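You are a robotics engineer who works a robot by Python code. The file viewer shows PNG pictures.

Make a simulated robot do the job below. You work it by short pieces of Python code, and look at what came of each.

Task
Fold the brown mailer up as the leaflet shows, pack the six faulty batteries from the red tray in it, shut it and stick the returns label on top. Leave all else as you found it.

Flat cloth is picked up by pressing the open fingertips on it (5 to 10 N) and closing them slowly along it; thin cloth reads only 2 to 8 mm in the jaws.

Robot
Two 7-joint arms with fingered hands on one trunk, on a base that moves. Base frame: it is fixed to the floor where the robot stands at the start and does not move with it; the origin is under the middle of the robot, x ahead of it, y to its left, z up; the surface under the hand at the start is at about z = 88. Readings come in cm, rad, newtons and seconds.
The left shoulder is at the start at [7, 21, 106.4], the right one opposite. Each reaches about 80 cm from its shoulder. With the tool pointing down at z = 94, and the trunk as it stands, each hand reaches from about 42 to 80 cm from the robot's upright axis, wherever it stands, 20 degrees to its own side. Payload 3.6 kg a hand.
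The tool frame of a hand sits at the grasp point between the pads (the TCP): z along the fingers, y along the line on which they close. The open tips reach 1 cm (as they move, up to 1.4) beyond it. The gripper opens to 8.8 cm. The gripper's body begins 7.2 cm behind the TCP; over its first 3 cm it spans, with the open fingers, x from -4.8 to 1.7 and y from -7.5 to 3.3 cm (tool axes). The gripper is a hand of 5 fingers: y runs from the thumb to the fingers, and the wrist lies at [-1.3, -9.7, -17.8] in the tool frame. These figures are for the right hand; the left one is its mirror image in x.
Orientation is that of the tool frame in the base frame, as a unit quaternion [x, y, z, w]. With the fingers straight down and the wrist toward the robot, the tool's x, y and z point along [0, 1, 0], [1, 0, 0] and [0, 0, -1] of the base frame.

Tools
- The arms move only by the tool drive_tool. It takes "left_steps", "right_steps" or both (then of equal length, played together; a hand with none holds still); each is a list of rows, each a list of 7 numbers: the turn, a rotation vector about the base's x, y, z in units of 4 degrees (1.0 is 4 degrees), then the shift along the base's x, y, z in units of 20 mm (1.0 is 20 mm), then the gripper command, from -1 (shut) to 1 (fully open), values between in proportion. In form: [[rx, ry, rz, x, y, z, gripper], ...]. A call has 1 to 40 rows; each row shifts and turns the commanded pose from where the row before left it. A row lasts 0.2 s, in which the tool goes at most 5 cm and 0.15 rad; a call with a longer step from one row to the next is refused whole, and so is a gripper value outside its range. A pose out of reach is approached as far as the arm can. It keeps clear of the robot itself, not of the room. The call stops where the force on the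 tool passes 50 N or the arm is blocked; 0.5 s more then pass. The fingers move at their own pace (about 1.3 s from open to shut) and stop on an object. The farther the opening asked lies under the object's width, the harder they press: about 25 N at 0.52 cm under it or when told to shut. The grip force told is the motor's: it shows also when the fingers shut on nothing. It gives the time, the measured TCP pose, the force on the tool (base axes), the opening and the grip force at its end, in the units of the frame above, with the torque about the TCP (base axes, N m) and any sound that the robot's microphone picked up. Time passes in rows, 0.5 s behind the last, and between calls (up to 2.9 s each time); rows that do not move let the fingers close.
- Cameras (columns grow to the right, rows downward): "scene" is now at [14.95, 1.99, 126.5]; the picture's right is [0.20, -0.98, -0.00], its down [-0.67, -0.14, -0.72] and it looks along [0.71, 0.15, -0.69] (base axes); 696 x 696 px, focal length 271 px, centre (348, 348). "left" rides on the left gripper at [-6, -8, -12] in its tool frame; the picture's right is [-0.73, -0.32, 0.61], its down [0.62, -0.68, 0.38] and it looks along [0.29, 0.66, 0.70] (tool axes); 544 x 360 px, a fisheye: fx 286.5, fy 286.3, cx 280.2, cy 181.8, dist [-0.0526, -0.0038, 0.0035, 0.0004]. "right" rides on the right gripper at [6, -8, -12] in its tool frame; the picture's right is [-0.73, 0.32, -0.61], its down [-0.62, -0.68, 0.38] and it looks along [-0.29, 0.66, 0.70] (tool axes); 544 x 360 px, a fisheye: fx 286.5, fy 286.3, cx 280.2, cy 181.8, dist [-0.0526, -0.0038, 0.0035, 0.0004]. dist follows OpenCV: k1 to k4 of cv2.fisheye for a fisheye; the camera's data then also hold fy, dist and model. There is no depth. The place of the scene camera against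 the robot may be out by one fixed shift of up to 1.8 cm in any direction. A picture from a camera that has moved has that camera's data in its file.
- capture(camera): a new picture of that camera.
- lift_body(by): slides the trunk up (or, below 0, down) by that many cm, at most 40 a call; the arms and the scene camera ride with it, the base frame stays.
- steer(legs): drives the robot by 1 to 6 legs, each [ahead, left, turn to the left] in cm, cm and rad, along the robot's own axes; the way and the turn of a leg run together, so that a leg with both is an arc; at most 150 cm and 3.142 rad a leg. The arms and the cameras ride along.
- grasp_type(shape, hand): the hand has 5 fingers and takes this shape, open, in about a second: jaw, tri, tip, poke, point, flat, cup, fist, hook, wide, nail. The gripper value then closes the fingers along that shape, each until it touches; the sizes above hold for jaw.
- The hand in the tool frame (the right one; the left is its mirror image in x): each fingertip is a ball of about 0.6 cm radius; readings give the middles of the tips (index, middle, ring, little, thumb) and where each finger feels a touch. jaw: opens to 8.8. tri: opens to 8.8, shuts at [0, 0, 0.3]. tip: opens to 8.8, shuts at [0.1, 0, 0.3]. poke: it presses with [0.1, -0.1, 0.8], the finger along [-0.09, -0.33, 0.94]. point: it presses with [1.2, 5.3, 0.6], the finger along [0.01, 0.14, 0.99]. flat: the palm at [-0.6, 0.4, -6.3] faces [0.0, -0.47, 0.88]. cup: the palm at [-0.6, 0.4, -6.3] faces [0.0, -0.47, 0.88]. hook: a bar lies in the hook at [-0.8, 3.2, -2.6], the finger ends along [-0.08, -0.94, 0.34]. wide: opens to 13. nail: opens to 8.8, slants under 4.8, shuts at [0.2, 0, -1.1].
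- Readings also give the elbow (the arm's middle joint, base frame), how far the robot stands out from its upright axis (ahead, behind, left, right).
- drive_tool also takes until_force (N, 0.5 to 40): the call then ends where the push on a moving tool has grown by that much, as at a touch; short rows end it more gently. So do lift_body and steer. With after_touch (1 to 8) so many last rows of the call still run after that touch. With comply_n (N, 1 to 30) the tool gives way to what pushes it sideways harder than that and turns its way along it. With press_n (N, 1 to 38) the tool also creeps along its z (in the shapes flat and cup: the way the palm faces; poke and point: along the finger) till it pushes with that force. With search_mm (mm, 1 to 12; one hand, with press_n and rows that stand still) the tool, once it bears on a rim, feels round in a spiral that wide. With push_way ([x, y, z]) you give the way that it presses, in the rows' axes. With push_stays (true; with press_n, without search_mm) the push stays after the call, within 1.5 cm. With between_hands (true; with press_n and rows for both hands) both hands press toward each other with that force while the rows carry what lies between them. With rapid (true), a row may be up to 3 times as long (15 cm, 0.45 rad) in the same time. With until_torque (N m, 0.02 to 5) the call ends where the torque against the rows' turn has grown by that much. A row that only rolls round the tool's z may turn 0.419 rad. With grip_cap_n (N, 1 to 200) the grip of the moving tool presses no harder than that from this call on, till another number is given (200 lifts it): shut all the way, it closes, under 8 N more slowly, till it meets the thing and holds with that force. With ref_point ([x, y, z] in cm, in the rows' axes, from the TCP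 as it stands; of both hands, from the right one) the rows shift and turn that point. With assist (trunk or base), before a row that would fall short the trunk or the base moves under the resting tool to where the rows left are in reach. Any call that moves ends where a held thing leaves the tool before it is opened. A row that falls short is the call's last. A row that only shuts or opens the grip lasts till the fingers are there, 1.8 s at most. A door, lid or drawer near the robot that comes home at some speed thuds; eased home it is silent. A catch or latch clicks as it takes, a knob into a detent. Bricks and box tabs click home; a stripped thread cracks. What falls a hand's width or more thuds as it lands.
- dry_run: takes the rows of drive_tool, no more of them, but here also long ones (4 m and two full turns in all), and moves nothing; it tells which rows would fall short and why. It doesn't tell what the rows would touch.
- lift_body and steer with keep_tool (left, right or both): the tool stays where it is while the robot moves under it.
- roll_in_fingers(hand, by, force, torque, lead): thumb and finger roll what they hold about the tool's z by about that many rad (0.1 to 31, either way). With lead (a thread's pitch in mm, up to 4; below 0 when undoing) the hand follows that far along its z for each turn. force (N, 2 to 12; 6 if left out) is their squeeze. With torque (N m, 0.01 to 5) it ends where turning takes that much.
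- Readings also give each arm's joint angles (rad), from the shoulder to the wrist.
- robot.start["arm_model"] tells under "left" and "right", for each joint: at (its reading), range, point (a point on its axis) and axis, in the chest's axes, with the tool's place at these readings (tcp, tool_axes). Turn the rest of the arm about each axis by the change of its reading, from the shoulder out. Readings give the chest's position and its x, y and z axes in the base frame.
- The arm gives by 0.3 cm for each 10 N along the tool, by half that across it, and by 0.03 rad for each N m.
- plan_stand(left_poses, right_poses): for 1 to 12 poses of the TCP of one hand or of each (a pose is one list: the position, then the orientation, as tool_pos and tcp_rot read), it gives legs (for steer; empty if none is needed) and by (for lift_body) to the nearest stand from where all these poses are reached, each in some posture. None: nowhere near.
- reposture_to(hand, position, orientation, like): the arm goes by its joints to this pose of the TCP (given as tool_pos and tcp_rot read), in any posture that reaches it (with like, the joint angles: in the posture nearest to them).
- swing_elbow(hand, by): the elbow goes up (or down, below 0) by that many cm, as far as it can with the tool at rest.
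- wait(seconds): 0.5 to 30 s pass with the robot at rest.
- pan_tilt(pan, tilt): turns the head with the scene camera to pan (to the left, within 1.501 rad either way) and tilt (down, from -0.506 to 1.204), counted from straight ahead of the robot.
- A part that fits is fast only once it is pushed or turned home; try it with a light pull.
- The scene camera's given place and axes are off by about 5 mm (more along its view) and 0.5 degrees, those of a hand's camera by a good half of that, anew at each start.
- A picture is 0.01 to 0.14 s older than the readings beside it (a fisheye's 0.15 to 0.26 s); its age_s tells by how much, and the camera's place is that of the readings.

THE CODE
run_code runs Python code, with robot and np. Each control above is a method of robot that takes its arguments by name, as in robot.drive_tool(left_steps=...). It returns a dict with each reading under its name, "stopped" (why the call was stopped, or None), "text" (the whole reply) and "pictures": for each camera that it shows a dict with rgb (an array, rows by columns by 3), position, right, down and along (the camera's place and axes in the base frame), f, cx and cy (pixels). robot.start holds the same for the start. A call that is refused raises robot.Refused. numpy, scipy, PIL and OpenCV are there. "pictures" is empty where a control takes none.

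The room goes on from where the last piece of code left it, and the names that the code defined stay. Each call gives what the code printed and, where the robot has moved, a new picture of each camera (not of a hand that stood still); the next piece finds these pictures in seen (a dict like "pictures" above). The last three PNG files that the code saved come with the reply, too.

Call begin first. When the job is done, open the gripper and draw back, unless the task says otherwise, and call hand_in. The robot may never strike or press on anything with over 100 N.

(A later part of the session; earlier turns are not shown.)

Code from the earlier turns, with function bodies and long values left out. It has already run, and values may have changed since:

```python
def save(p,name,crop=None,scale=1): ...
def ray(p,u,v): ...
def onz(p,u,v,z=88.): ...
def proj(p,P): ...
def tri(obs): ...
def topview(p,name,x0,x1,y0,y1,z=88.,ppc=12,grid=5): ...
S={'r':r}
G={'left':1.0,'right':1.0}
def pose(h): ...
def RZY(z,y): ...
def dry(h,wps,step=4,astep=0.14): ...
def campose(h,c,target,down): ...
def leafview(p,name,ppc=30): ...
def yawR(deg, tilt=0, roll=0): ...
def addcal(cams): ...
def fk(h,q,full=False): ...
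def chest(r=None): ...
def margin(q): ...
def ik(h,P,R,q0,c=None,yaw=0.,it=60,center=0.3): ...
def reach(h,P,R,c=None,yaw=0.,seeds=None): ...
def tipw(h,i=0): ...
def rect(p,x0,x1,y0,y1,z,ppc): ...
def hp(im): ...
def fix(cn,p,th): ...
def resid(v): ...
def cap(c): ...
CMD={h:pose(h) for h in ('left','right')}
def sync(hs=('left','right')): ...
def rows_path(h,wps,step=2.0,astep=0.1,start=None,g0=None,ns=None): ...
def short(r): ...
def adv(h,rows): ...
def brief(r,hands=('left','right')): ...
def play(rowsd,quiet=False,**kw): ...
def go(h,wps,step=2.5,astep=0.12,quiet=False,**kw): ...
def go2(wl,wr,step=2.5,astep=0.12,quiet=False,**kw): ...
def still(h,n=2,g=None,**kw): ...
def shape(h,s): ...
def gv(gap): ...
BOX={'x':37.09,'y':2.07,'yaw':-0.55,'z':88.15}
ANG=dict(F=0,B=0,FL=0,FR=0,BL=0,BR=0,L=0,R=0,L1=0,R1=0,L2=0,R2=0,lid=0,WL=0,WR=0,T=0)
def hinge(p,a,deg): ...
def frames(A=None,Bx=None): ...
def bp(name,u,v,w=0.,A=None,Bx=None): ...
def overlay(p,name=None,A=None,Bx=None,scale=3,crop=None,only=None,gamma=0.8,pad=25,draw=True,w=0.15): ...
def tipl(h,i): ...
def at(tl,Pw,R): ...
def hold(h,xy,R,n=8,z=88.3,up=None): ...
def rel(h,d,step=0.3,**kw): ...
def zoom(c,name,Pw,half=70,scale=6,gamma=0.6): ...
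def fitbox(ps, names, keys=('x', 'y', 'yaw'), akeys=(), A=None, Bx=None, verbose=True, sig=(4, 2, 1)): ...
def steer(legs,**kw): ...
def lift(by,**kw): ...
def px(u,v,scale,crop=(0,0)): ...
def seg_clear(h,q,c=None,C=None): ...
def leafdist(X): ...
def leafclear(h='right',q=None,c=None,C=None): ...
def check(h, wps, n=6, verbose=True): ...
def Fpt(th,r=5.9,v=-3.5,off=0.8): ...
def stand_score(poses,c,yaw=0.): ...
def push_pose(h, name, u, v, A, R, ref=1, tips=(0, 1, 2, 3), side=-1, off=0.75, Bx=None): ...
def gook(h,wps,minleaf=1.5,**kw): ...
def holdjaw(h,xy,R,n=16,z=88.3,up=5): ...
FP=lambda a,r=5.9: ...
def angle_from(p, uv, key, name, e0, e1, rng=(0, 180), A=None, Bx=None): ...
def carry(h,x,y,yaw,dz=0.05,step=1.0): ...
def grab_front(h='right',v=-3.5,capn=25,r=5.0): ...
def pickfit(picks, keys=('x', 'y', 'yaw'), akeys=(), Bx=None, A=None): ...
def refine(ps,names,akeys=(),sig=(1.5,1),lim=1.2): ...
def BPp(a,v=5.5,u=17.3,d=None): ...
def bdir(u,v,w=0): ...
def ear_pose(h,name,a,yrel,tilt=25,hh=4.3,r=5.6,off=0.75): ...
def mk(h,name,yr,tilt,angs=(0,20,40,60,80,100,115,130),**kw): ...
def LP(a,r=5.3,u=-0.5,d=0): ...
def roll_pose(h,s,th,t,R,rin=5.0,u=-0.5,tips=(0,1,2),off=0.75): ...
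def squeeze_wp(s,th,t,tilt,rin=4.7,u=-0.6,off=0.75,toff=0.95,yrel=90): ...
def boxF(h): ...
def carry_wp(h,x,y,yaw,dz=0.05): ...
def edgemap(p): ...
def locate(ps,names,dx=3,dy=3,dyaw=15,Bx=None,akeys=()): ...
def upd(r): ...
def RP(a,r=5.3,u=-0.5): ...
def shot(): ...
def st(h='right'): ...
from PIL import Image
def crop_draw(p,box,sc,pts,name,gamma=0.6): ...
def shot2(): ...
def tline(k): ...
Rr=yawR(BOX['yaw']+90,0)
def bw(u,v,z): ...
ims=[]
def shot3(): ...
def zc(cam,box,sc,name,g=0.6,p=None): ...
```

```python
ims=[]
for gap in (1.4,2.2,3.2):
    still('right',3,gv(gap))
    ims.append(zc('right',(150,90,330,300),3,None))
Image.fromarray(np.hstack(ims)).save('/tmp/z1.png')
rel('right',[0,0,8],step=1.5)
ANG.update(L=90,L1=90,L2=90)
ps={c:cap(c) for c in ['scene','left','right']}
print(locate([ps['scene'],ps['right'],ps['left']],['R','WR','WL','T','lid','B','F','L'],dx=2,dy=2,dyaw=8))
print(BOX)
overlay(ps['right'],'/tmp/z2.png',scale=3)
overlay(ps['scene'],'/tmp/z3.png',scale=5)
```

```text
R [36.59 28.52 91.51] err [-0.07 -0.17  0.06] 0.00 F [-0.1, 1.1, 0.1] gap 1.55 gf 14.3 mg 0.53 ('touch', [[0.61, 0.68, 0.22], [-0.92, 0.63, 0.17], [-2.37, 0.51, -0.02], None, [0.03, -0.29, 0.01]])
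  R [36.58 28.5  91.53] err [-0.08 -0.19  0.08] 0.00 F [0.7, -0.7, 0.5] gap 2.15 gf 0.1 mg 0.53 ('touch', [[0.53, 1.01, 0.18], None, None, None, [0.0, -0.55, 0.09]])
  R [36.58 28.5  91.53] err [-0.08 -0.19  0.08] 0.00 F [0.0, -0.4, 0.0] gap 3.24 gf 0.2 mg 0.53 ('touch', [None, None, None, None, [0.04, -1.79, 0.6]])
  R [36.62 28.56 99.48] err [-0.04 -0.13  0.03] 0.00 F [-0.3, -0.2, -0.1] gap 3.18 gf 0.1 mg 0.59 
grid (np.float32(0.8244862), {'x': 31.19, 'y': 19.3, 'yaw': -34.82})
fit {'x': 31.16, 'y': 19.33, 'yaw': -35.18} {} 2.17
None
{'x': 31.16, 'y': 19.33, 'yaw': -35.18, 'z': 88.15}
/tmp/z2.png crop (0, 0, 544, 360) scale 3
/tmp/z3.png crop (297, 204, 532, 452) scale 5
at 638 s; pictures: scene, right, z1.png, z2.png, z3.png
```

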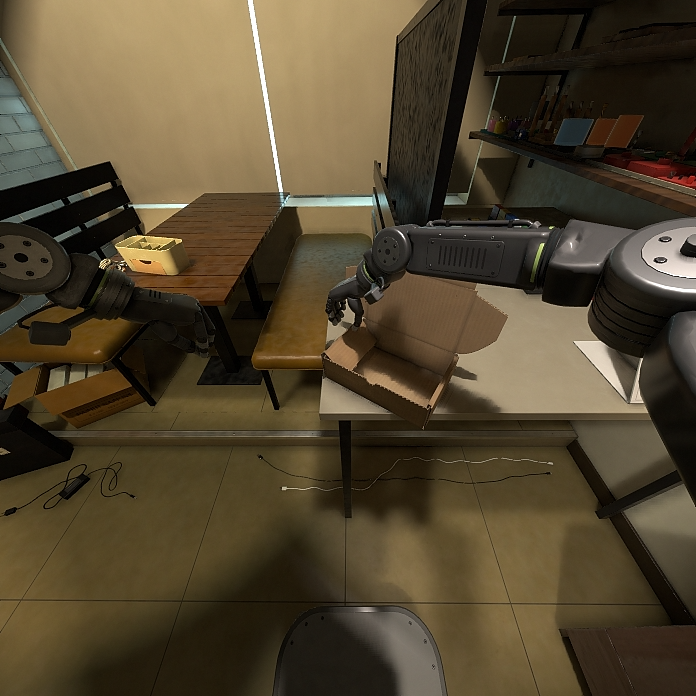

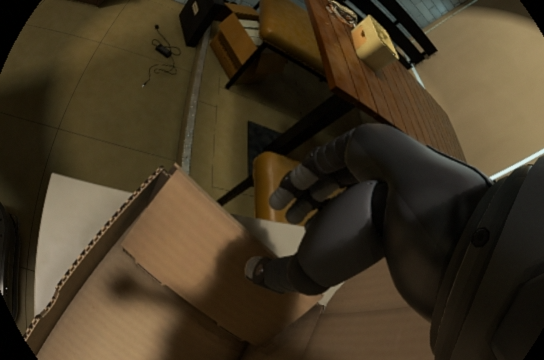

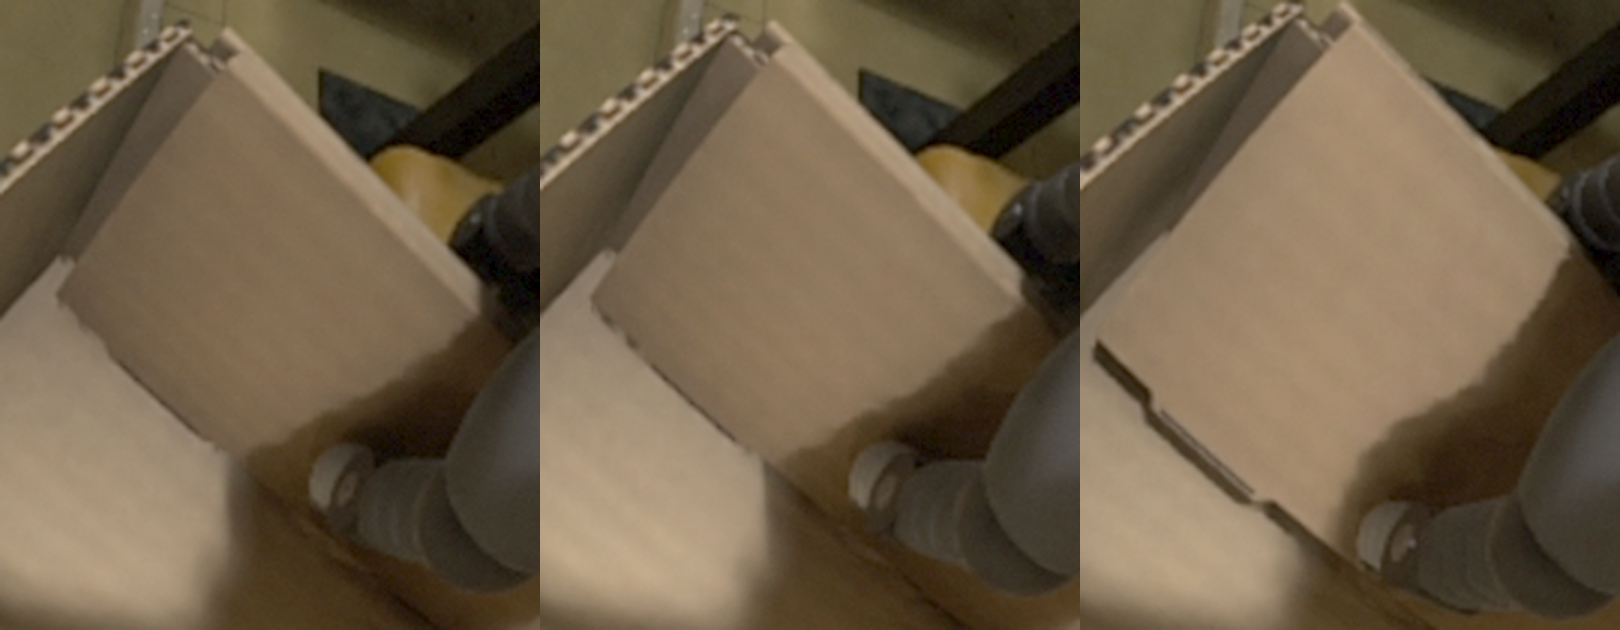

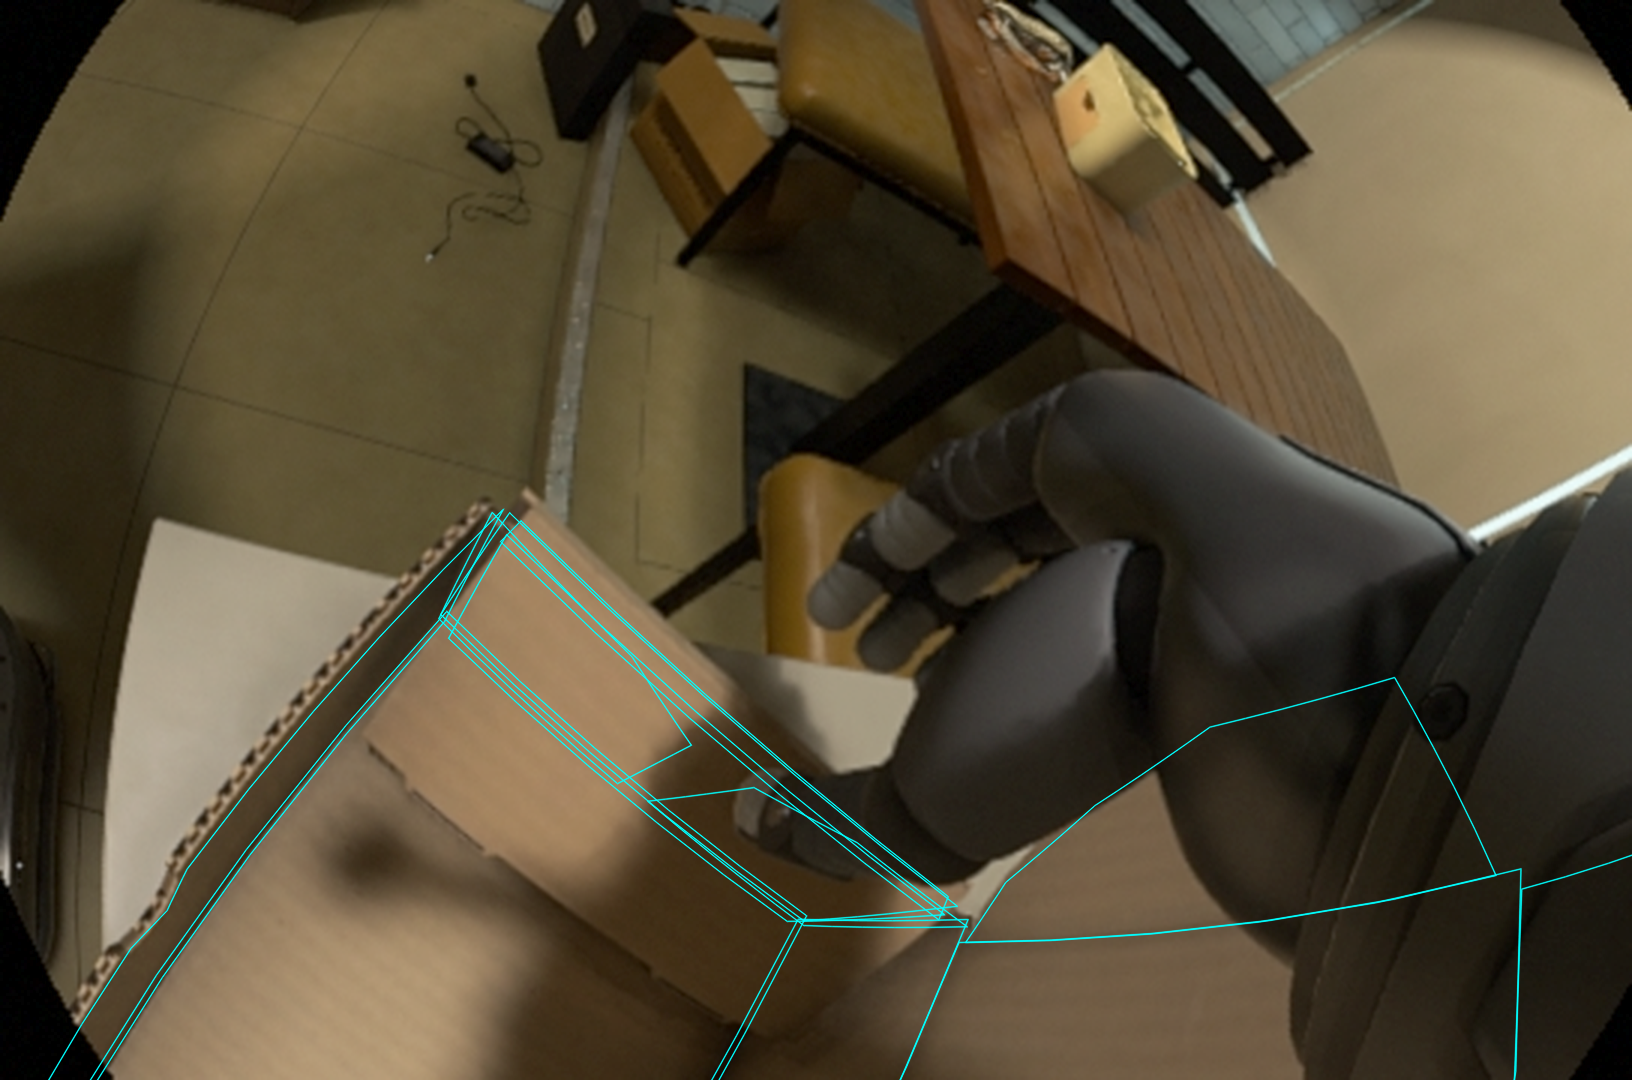

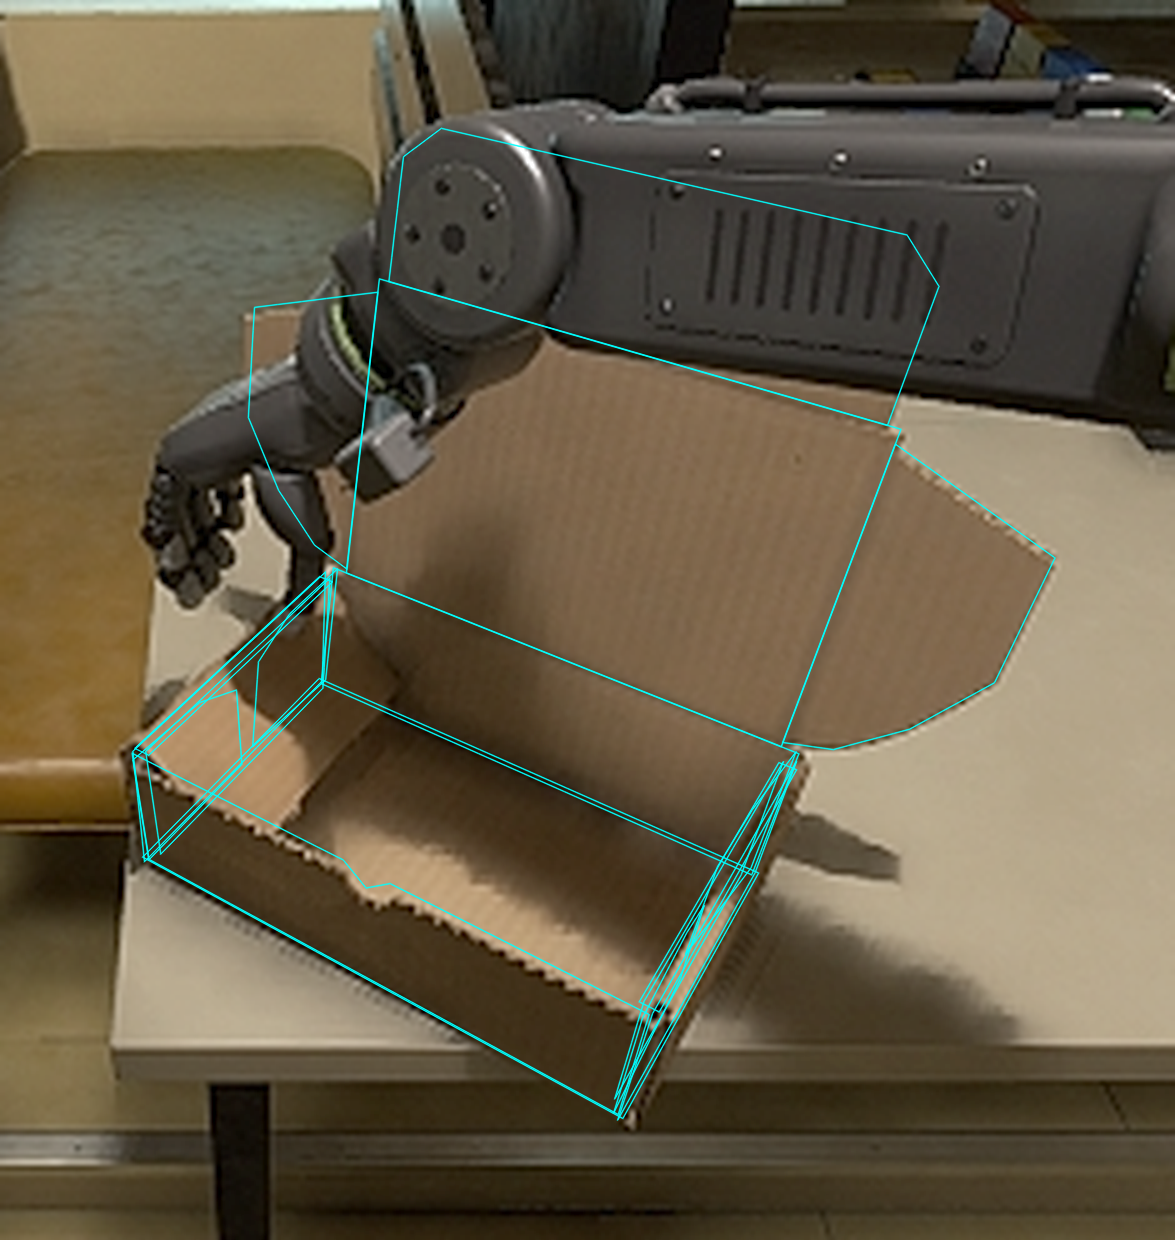

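```python
# make sure that no reply line escapes me
STD=set(k for k in S['r'].keys())|{'left_touch','right_touch','left_mean force','right_mean force','left_still pressing with','right_still pressing with'}
LOG=[]
if not hasattr(robot,'_wrapped'):
    _dt=robot.drive_tool
    def dt(*a,**k):
        r=_dt(*a,**k); LOG.append(r['text'])
        ex=[kk for kk in r if kk not in STD and 'joints allow' not in kk]
        if ex: print('  EXTRA',{kk:r[kk] for kk in ex})
        return r
    try:
        robot.drive_tool=dt; robot._wrapped=True
    except Exception as e: print('nowrap',e)
ANG.update(L=84,L1=65,L2=70)
Rr=yawR(BOX['yaw']+95,0)
go('right',[(bw(-0.6,10.3,99),Rr,gv(5.0))],quiet=True)
go('right',[(bw(-0.6,10.3,92.0),Rr,gv(5.0))],step=0.8,until_force=8)
ims=[]
for gap,v,z in [(3.8,10.2,91.8),(2.8,10.45,91.8),(2.0,10.8,91.8),(1.2,11.1,91.8)]:
    go('right',[(bw(-0.6,v,z),Rr,gv(gap))],step=0.15,grip_cap_n=12)
    ims.append(zc('right',(130,90,330,300),4,None))
Image.fromarray(np.vstack([np.hstack(ims[:2]),np.hstack(ims[2:])])).save('/tmp/z1.png')
print(len(LOG))
```

```text
Traceback (most recent call last):
  File "code98", line 17, in <module>
    go('right',[(bw(-0.6,10.3,99),Rr,gv(5.0))],quiet=True)
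    ~~^^^^^^^^^^^^^^^^^^^^^^^^^^^^^^^^^^^^^^^^^^^^^^^^^^^^
  File "code15", line 46, in go
    return play({h:rows_path(h,wps,step,astep)[0]},quiet,**kw)
  File "code15", line 37, in play
    r=upd(robot.drive_tool(**{h+'_steps':v[i:i+40] for h,v in rowsd.items()},**kw))
  File "code75", line 6, in upd
    if l.strip() and (not l.startswith(STD) or 'click' in l or 'sound' in l or 'heard' in l): print('   >>',l)
                          ~~~~~~~~~~~~^^^^^
TypeError: startswith first arg must be str or a tuple of str, not set
at 638 s; pictures: scene, right
```

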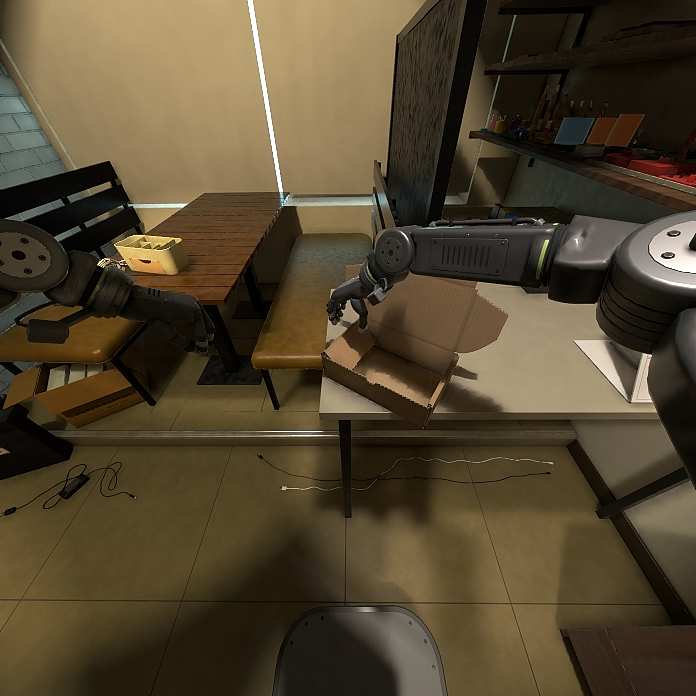

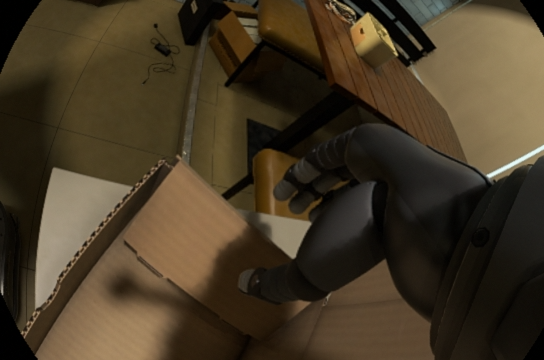

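```python
STD=tuple(STD)+('right joints allow','left joints allow')
upd(robot.wait(seconds=0.5)); sync(['right','left'])
print(pose('right')[0],bw(-0.6,10.3,99),G)
go('right',[(bw(-0.6,10.3,98.5),Rr,gv(5.0))],quiet=True)
go('right',[(bw(-0.6,10.3,92.0),Rr,gv(5.0))],step=0.8,until_force=8)
ims=[]
for gap,v,z in [(3.8,10.2,91.8),(2.8,10.45,91.8),(2.0,10.8,91.8),(1.2,11.1,91.8)]:
    go('right',[(bw(-0.6,v,z),Rr,gv(gap))],step=0.15,grip_cap_n=12)
    ims.append(zc('right',(130,90,330,300),4,None))
Image.fromarray(np.vstack([np.hstack(ims[:2]),np.hstack(ims[2:])])).save('/tmp/z1.png')
print(len(LOG))
```

```text
[36.55 27.95 99.18] [36.6  28.09 99.  ] {'left': -1.0, 'right': -0.2727272727272727}
  R [36.54 28.09 91.98] err [-0.06 -0.   -0.02] 0.00 F [0.1, 0.2, 0.6] gap 4.95 gf 0.0 mg 0.52 ('touch', [None, None, None, None, [0.02, -2.76, 0.6]])
  R [36.44 27.94 91.71] err [-0.11 -0.07 -0.09] 0.00 F [0.2, 0.6, -0.6] gap 3.74 gf 7.6 mg 0.51 ('touch', [[0.45, 1.83, 0.37], None, [-2.29, 1.67, 0.06], None, [0.01, -1.72, 0.49]])
  R [36.63 28.09 91.79] err [-0.06 -0.13 -0.01] 0.00 F [0.3, 0.3, -0.1] gap 2.32 gf 1.6 mg 0.51 ('touch', [[0.57, 1.01, 0.24], None, [-2.32, 0.8, 0.09], None, [-0.01, -1.02, 0.27]])
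  R [36.95 28.5  91.8 ] err [ 0.06 -0.   -0.  ] 0.00 F [0.0, -0.2, 0.5] gap 1.3 gf 1.6 mg 0.52 ('touch', [[0.57, 0.6, 0.33], None, None, None, [-0.01, -0.71, 0.3]])
  R [37.05 28.7  91.75] err [-0.01 -0.05 -0.05] 0.00 F [-1.1, 0.2, 0.0] gap 1.08 gf 1.4 mg 0.53 ('touch', [[0.59, 0.7, 0.25], None, None, None, [0.0, -0.61, 0.28]])
7
at 647 s; pictures: scene, right, z1.png
```

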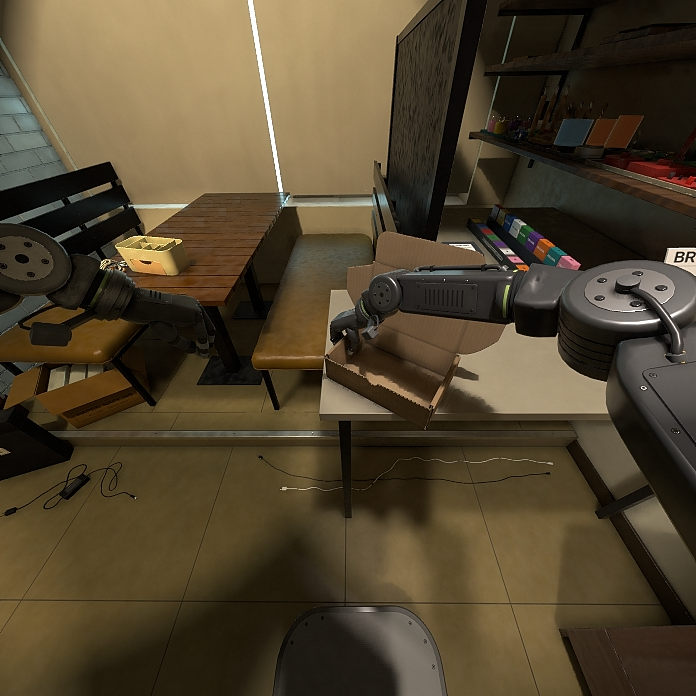

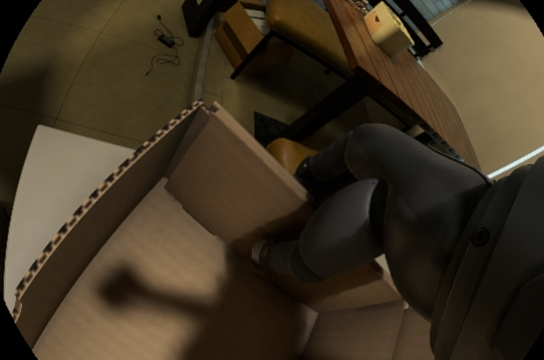

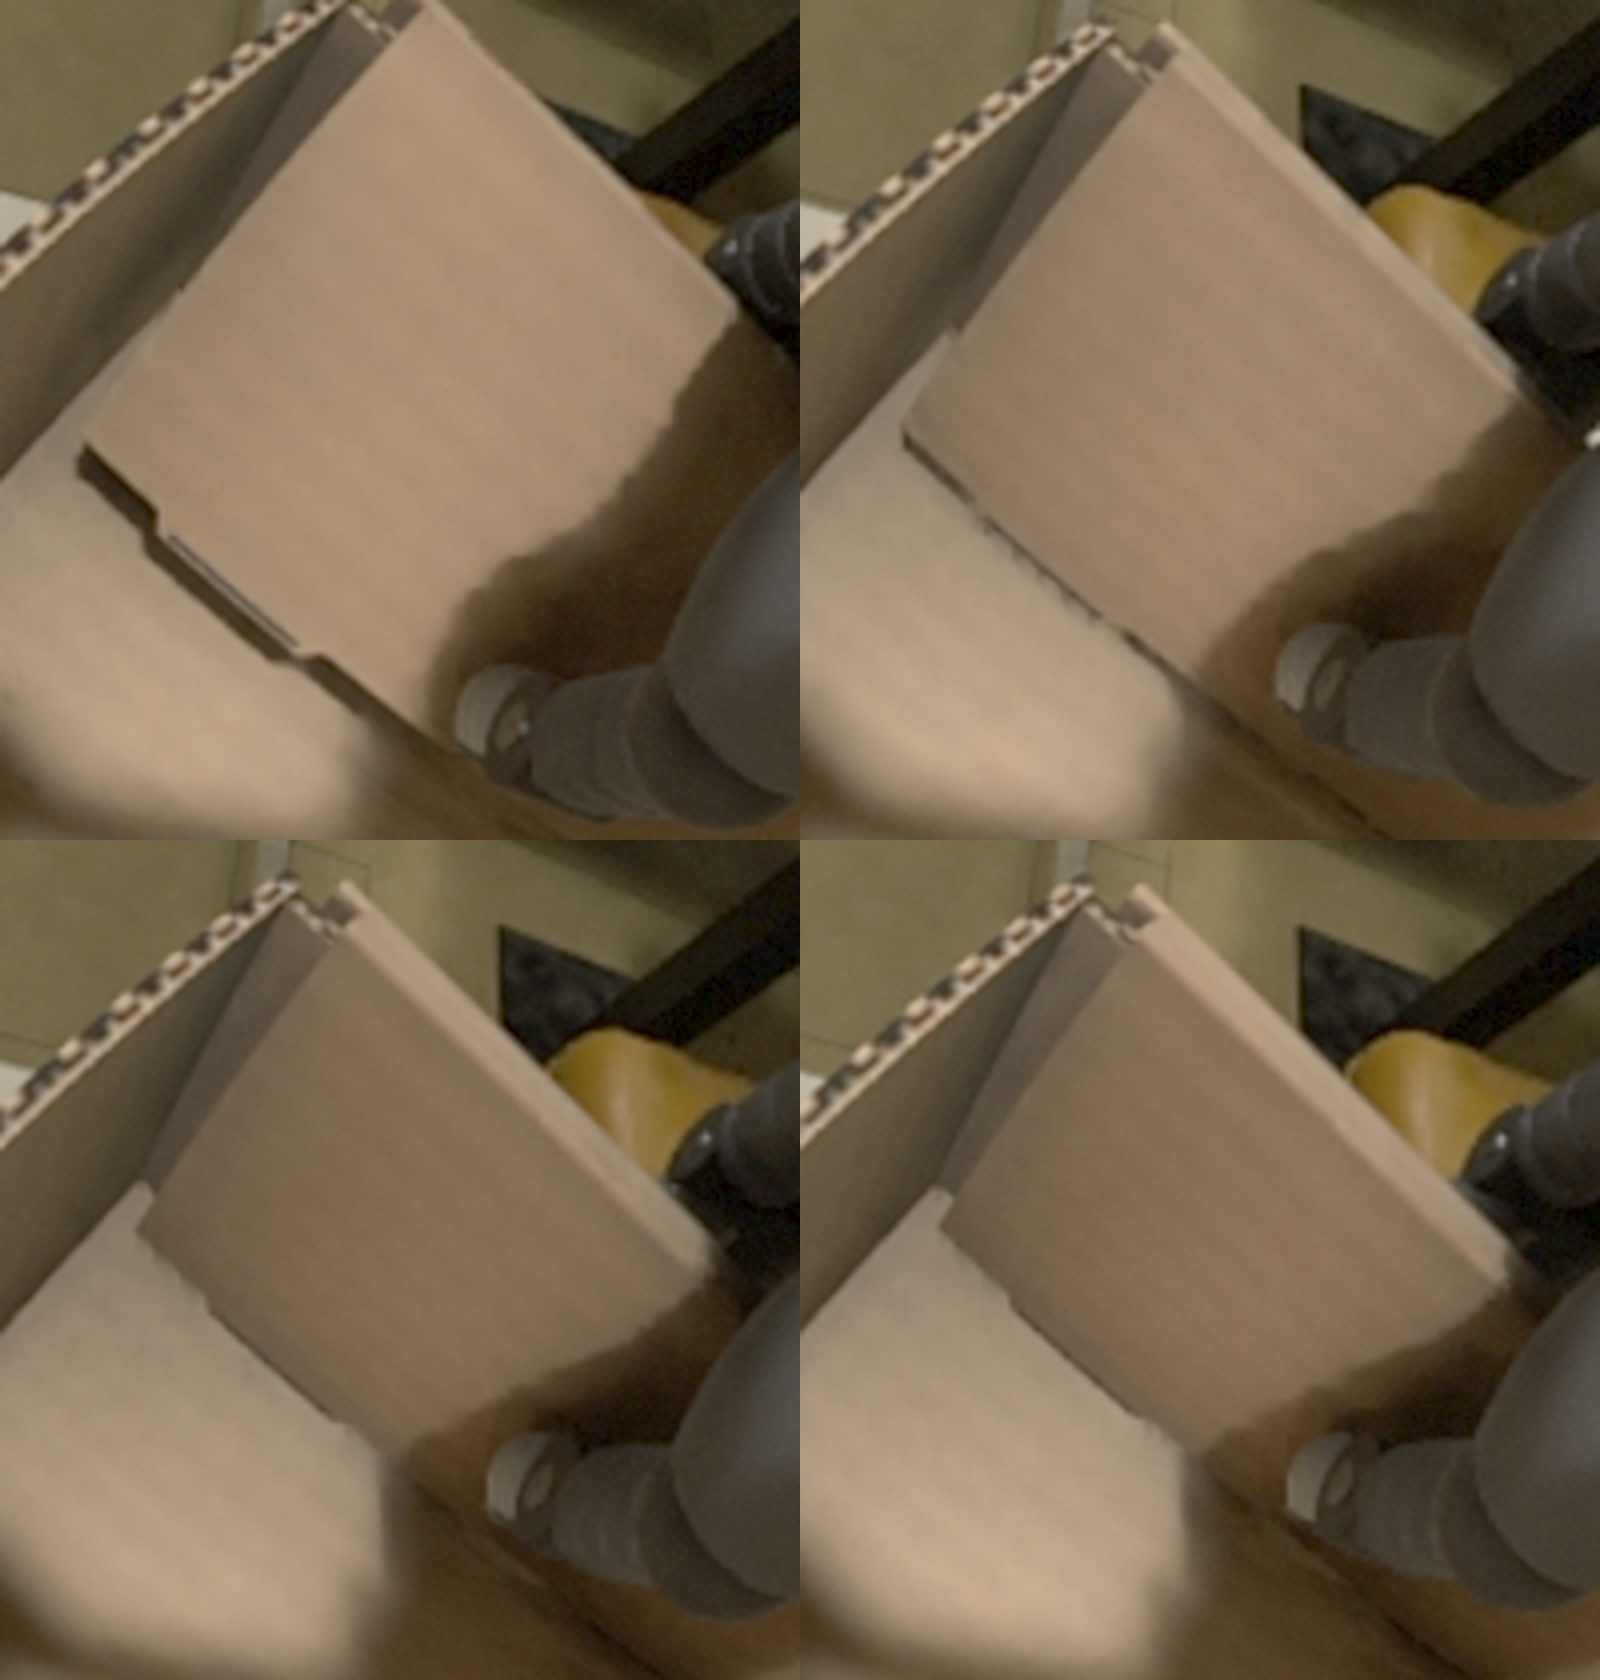

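```python
ims=[]
go('right',[(bw(-0.6,11.2,91.8),Rr,-1)],step=0.15,grip_cap_n=12); still('right',3,-1)
ims.append(zc('right',(160,160,260,260),6,None))
for k in range(5):
    r=rel('right',[0,0,-0.25],step=0.1)
    ims.append(zc('right',(160,160,260,260),6,None))
    if S['r']['right_wrist_force'][2]>22: break
while len(ims)<6: ims.append(ims[-1]*0)
Image.fromarray(np.vstack([np.hstack(ims[:3]),np.hstack(ims[3:])])).save('/tmp/z1.png')
```

```text
R [37.19 28.81 91.72] err [ 0.07 -0.02 -0.08] 0.00 F [0.0, -0.1, 0.0] gap 0.8 gf 12.0 mg 0.53 ('touch', [[0.7, 0.64, 0.31], [-0.95, 0.37, 0.33], None, [-3.58, 0.19, -0.96], [-0.07, -0.43, 0.24]])
  R [37.21 28.81 91.72] err [ 0.09 -0.02 -0.08] 0.00 F [0.8, -0.5, 0.5] gap 0.8 gf 12.3 mg 0.53 ('touch', [[0.63, 0.51, 0.29], [-0.85, 0.37, 0.27], None, [-3.59, 0.25, -0.96], [0.0, -0.44, 0.19]])
  R [37.22 28.82 91.7 ] err [ 0.1  -0.01  0.15] 0.00 F [-0.8, -0.3, 2.9] gap 0.78 gf 12.2 mg 0.53 ('touch', [[0.69, 0.48, 0.25], [-0.93, 0.47, 0.26], None, [-3.46, 0.2, -0.94], [0.01, -0.51, 0.24]])
  R [37.15 28.78 91.68] err [ 0.03 -0.05  0.38] 0.00 F [-0.9, -0.1, 5.9] gap 0.8 gf 12.2 mg 0.53 ('touch', [[0.63, 0.45, 0.28], [-0.88, 0.31, 0.19], None, [-3.51, 0.16, -1.07], [-0.01, -0.54, 0.27]])
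  R [37.15 28.77 91.63] err [ 0.03 -0.06  0.58] 0.00 F [-0.8, -1.0, 8.6] gap 0.79 gf 12.1 mg 0.53 ('touch', [[0.63, 0.44, 0.33], [-0.85, 0.42, 0.29], None, [-3.48, 0.2, -1.0], [-0.05, -0.37, 0.27]])
  R [37.25 28.75 91.47] err [ 0.13 -0.08  0.67] 0.00 F [0.7, -0.6, 11.3] gap 0.79 gf 11.6 mg 0.53 ('touch', [[0.63, 0.44, 0.28], [-0.92, 0.36, 0.36], None, [-3.63, 0.23, -1.13], [-0.02, -0.51, 0.21]])
  R [37.17 28.68 91.18] err [ 0.05 -0.15  0.63] 0.01 F [0.3, 0.0, 12.7] gap 0.79 gf 12.1 mg 0.53 ('touch', [[0.63, 0.53, 0.28], [-0.87, 0.37, 0.24], None, [-3.61, 0.19, -1.0], [-0.01, -0.39, 0.29]])
at 654 s; pictures: scene, right, z1.png
```

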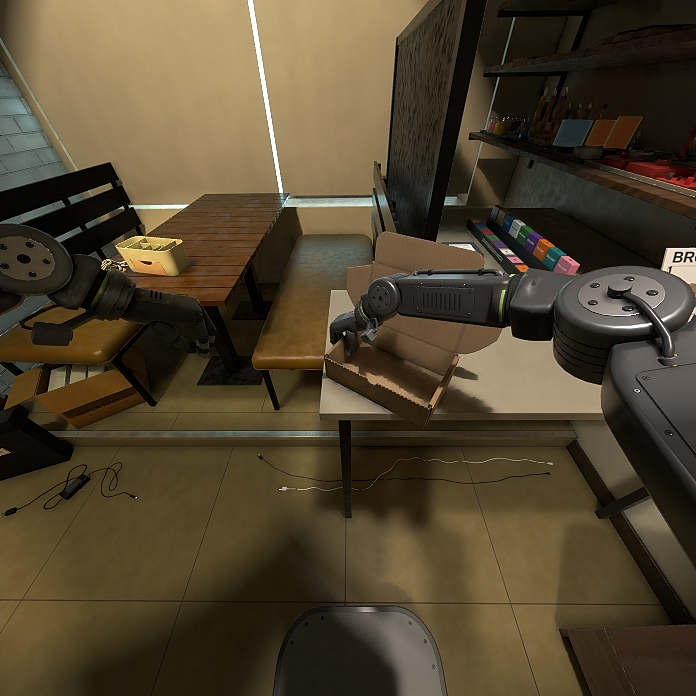

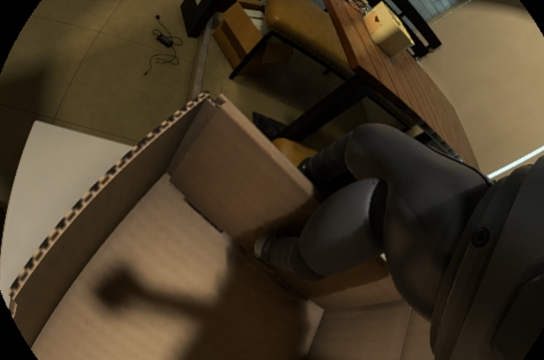

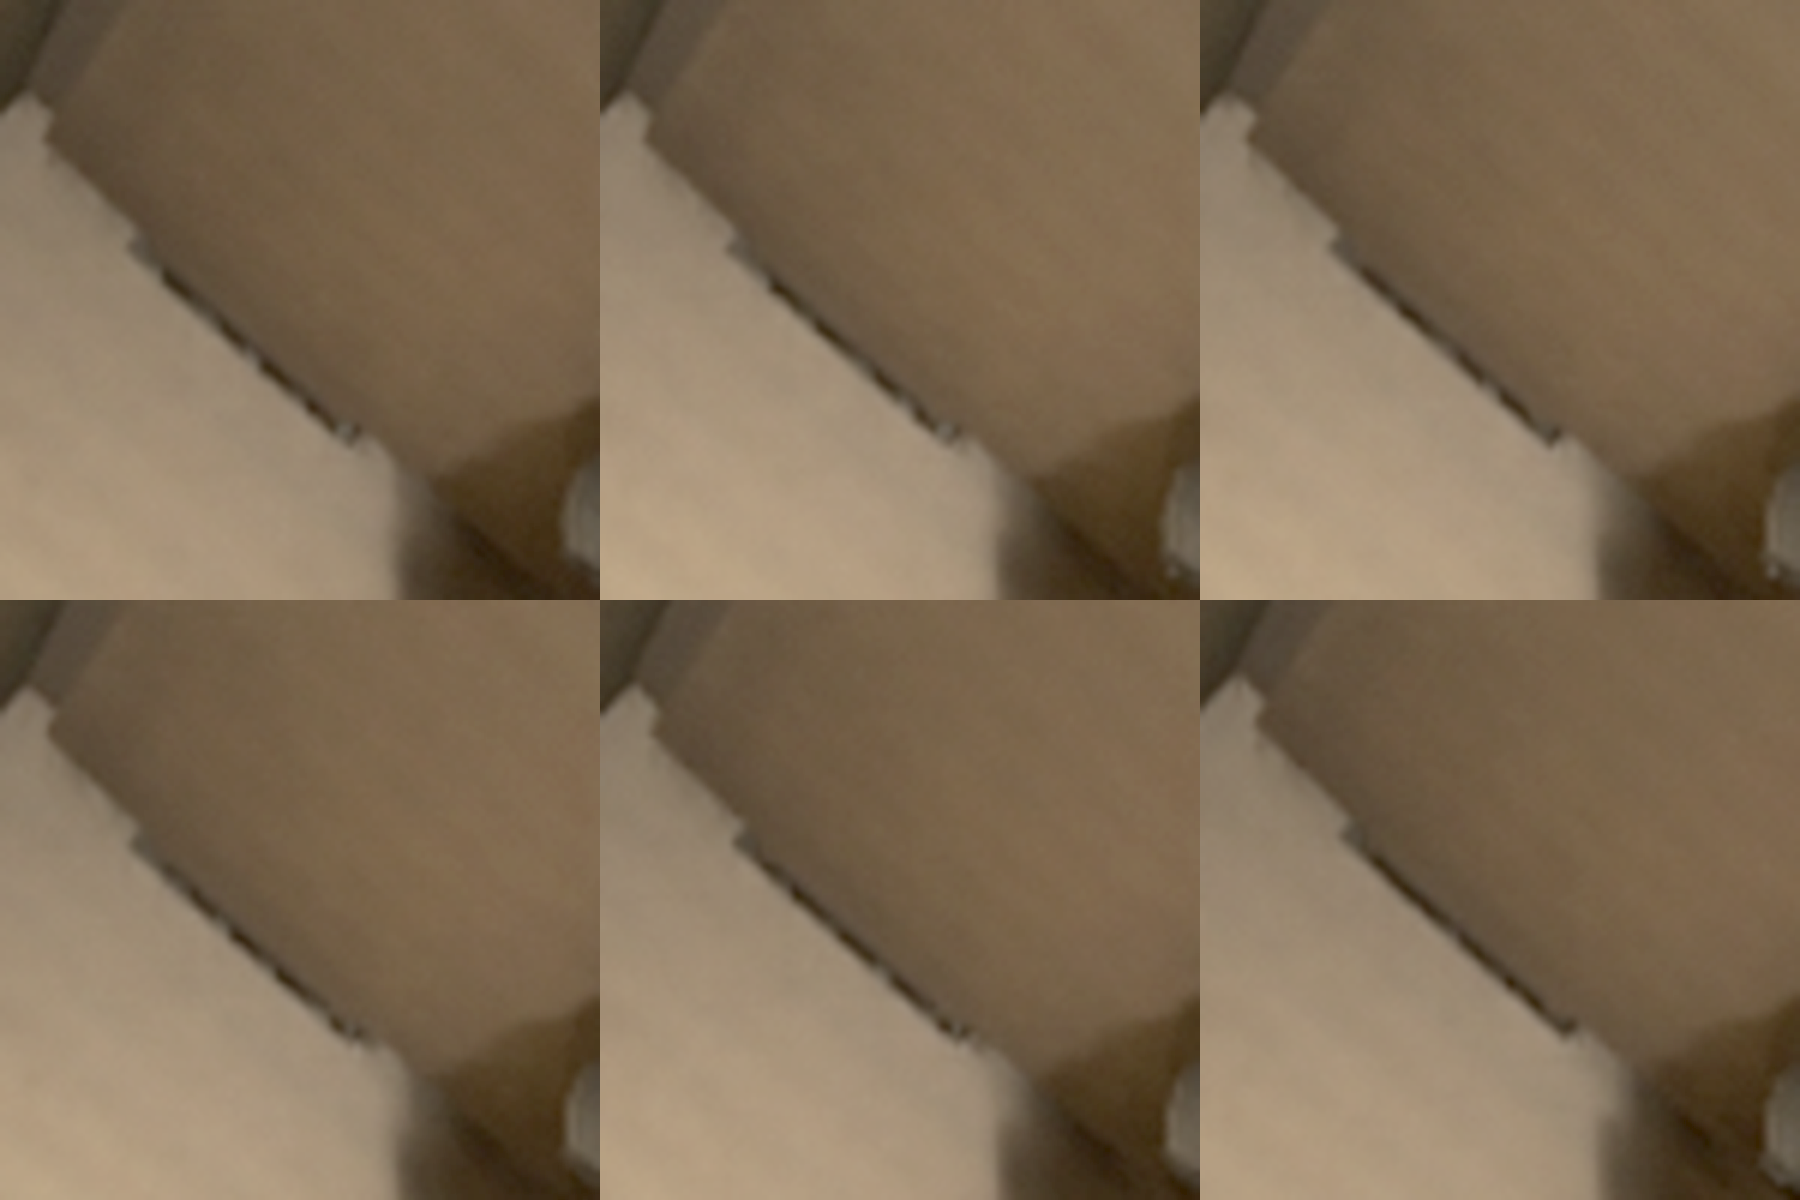

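```python
ims=[]
P=CMD['right'][0].copy()
for capn,dz in [(8,0.1),(5,0.1),(3,0.15)]:
    P=P+[0,0,-dz]
    go('right',[(P,Rr,-1)],step=0.05,grip_cap_n=capn)
    ims.append(zc('right',(150,150,260,260),5,None))
sync(['right'])
for gap in (1.3,2.0,2.8):
    still('right',3,gv(gap))
    ims.append(zc('right',(150,150,260,260),5,None))
Image.fromarray(np.vstack([np.hstack(ims[:3]),np.hstack(ims[3:])])).save('/tmp/z1.png')
```

```text
R [37.03 28.87 90.86] err [-0.09  0.04  0.41] 0.01 F [0.9, 0.1, 7.9] gap 0.75 gf 8.7 mg 0.53 ('touch', [[0.49, 0.58, 0.25], [-0.97, 0.34, 0.27], [-2.23, 0.28, 0.02], [-3.6, 0.16, -1.0], [-0.03, -0.45, 0.21]])
  R [37.22 28.93 90.51] err [0.1  0.1  0.16] 0.00 F [0.4, 2.1, 4.4] gap 0.69 gf 5.0 mg 0.53 ('touch', [[0.5, 0.44, 0.27], [-0.88, 0.38, 0.34], [-2.2, 0.32, 0.05], [-3.57, 0.29, -1.0], [-0.04, -0.46, 0.15]])
  R [37.23 28.73 90.43] err [ 0.11 -0.1   0.23] 0.00 F [-0.4, -0.3, 1.9] gap 0.92 gf 2.7 mg 0.53 ('touch', [[0.42, 0.52, 0.33], None, None, None, [-0.02, -0.49, 0.22]])
  R [37.16 28.76 90.13] err [-0.07  0.03 -0.3 ] 0.00 F [0.3, 0.3, 0.6] gap 1.13 gf 0.0 mg 0.53 ('touch', [None, None, None, None, [-0.14, -0.65, 0.19]])
  R [37.17 28.77 90.14] err [-0.06  0.04 -0.29] 0.00 F [0.5, 0.5, -0.4] gap 1.91 gf 0.1 mg 0.53 
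  R [37.17 28.77 90.14] err [-0.06  0.04 -0.29] 0.00 F [1.1, 0.5, -0.1] gap 2.71 gf 0.1 mg 0.53
at 660 s; pictures: scene, right, z1.png
```

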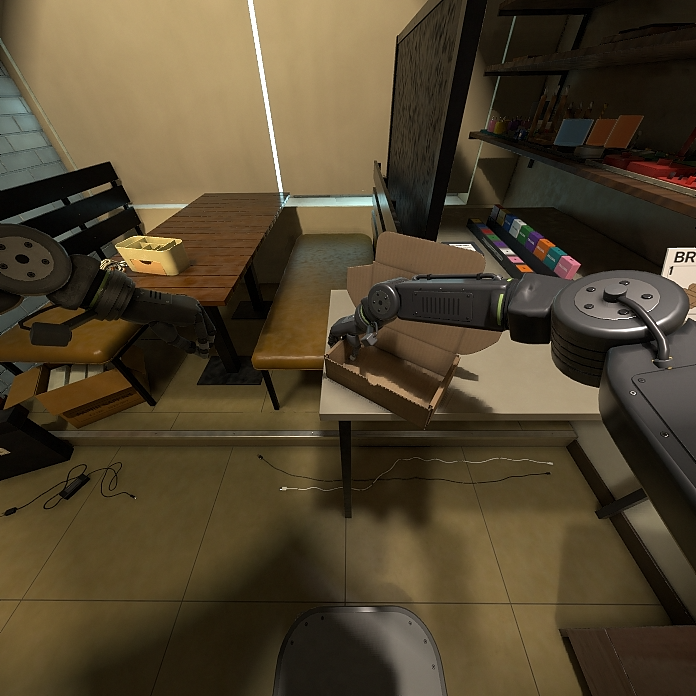

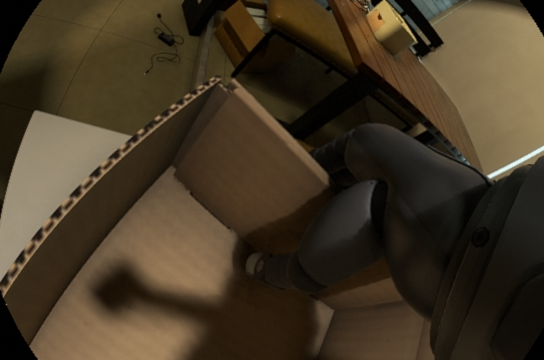

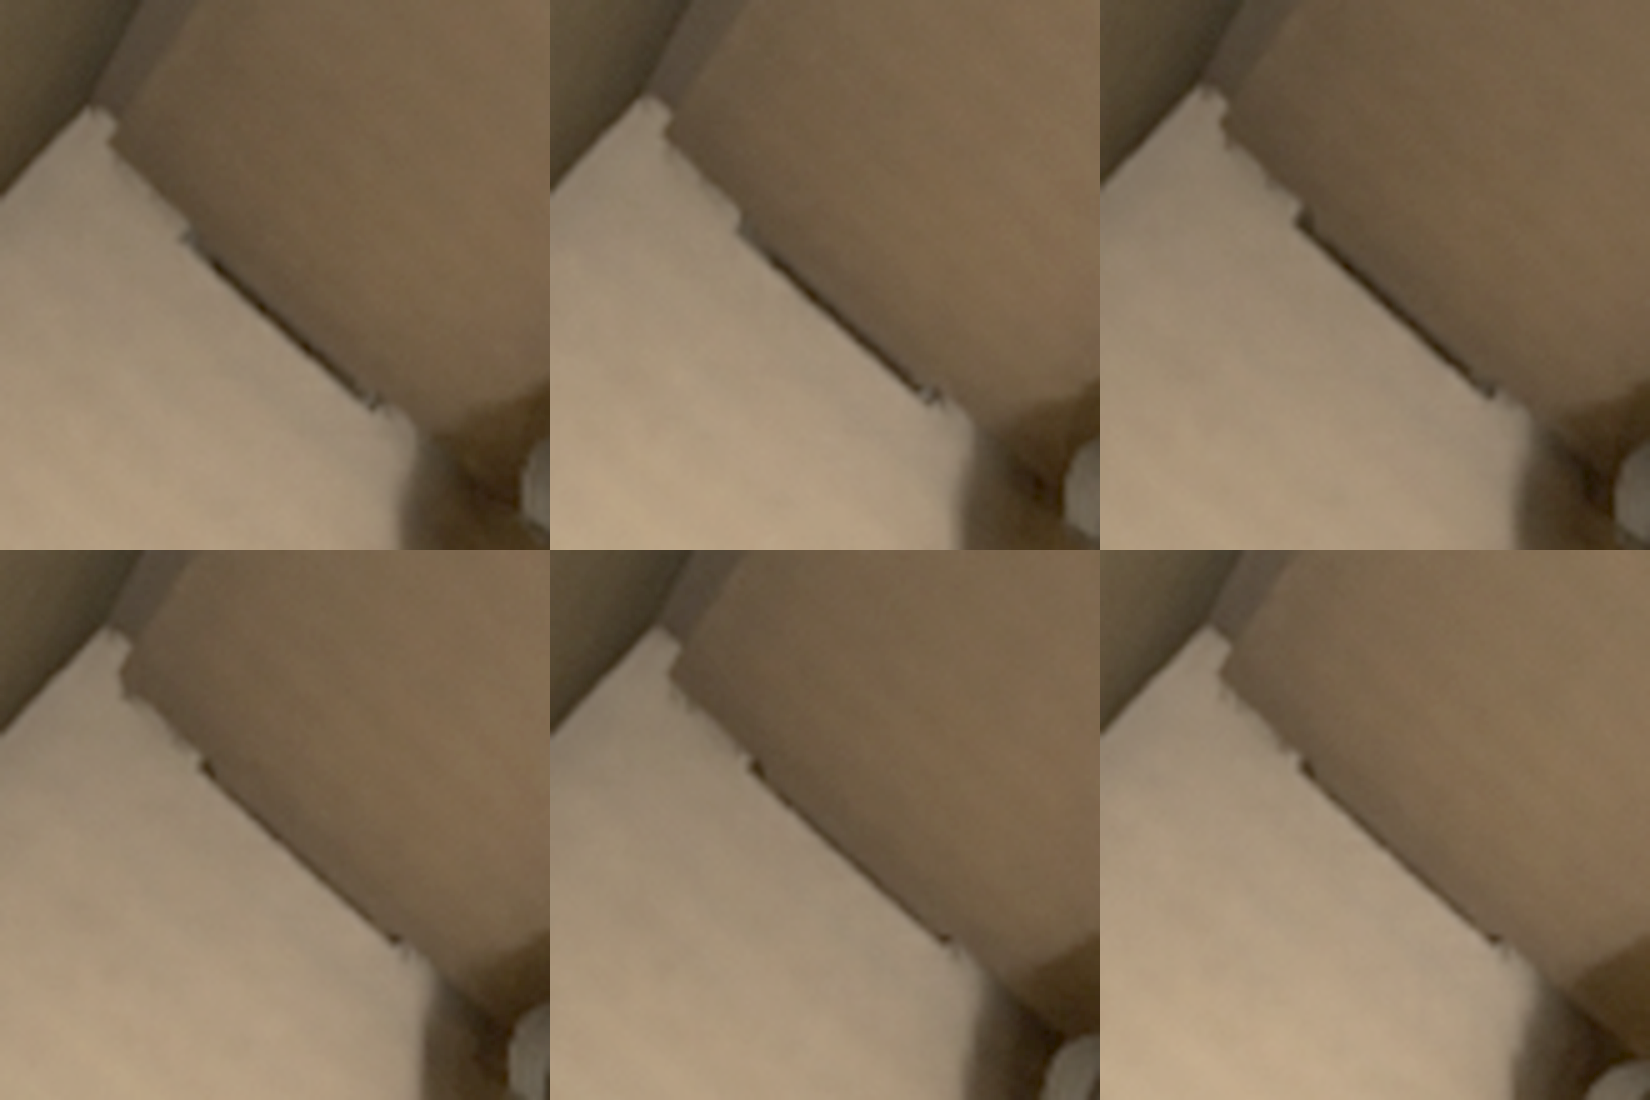

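```python
Pw=np.array([37.23,28.73,0])
rel('right',[0,0,8.5],step=1.5)
still('right',5,-1,grip_cap_n=8)
ANG.update(L=89,L1=90,L2=90)
ps={c:cap(c) for c in ['scene','left','right']}
locate([ps['scene'],ps['right'],ps['left']],['R','WR','WL','T','lid','B','F','L','L2'],dx=1.5,dy=1.5,dyaw=5)
print(BOX, bw(-0.6,11.375,0))
overlay(ps['right'],'/tmp/z2.png',scale=4,crop=(60,100,400,360))
zc('right',(60,100,400,360),4,'/tmp/z1.png',p=ps['right']);
```

```text
R [37.19 28.74 98.76] err [-0.04  0.01 -0.17] 0.00 F [-1.0, 0.1, 0.0] gap 2.71 gf 0.1 mg 0.55 
  R [37.2  28.73 98.78] err [-0.03  0.   -0.15] 0.00 F [-0.3, 0.3, -0.3] gap 0.0 gf 8.4 mg 0.55 
grid (np.float32(0.80415756), {'x': 31.16, 'y': 18.83, 'yaw': -34.18})
fit {'x': 31.01, 'y': 18.81, 'yaw': -34.53} {} 2.255
{'x': 31.01, 'y': 18.81, 'yaw': -34.53, 'z': 88.15} [36.96 28.52  0.  ]
/tmp/z2.png crop (60, 100, 400, 360) scale 4
at 665 s; pictures: scene, right, z2.png, z1.png
```

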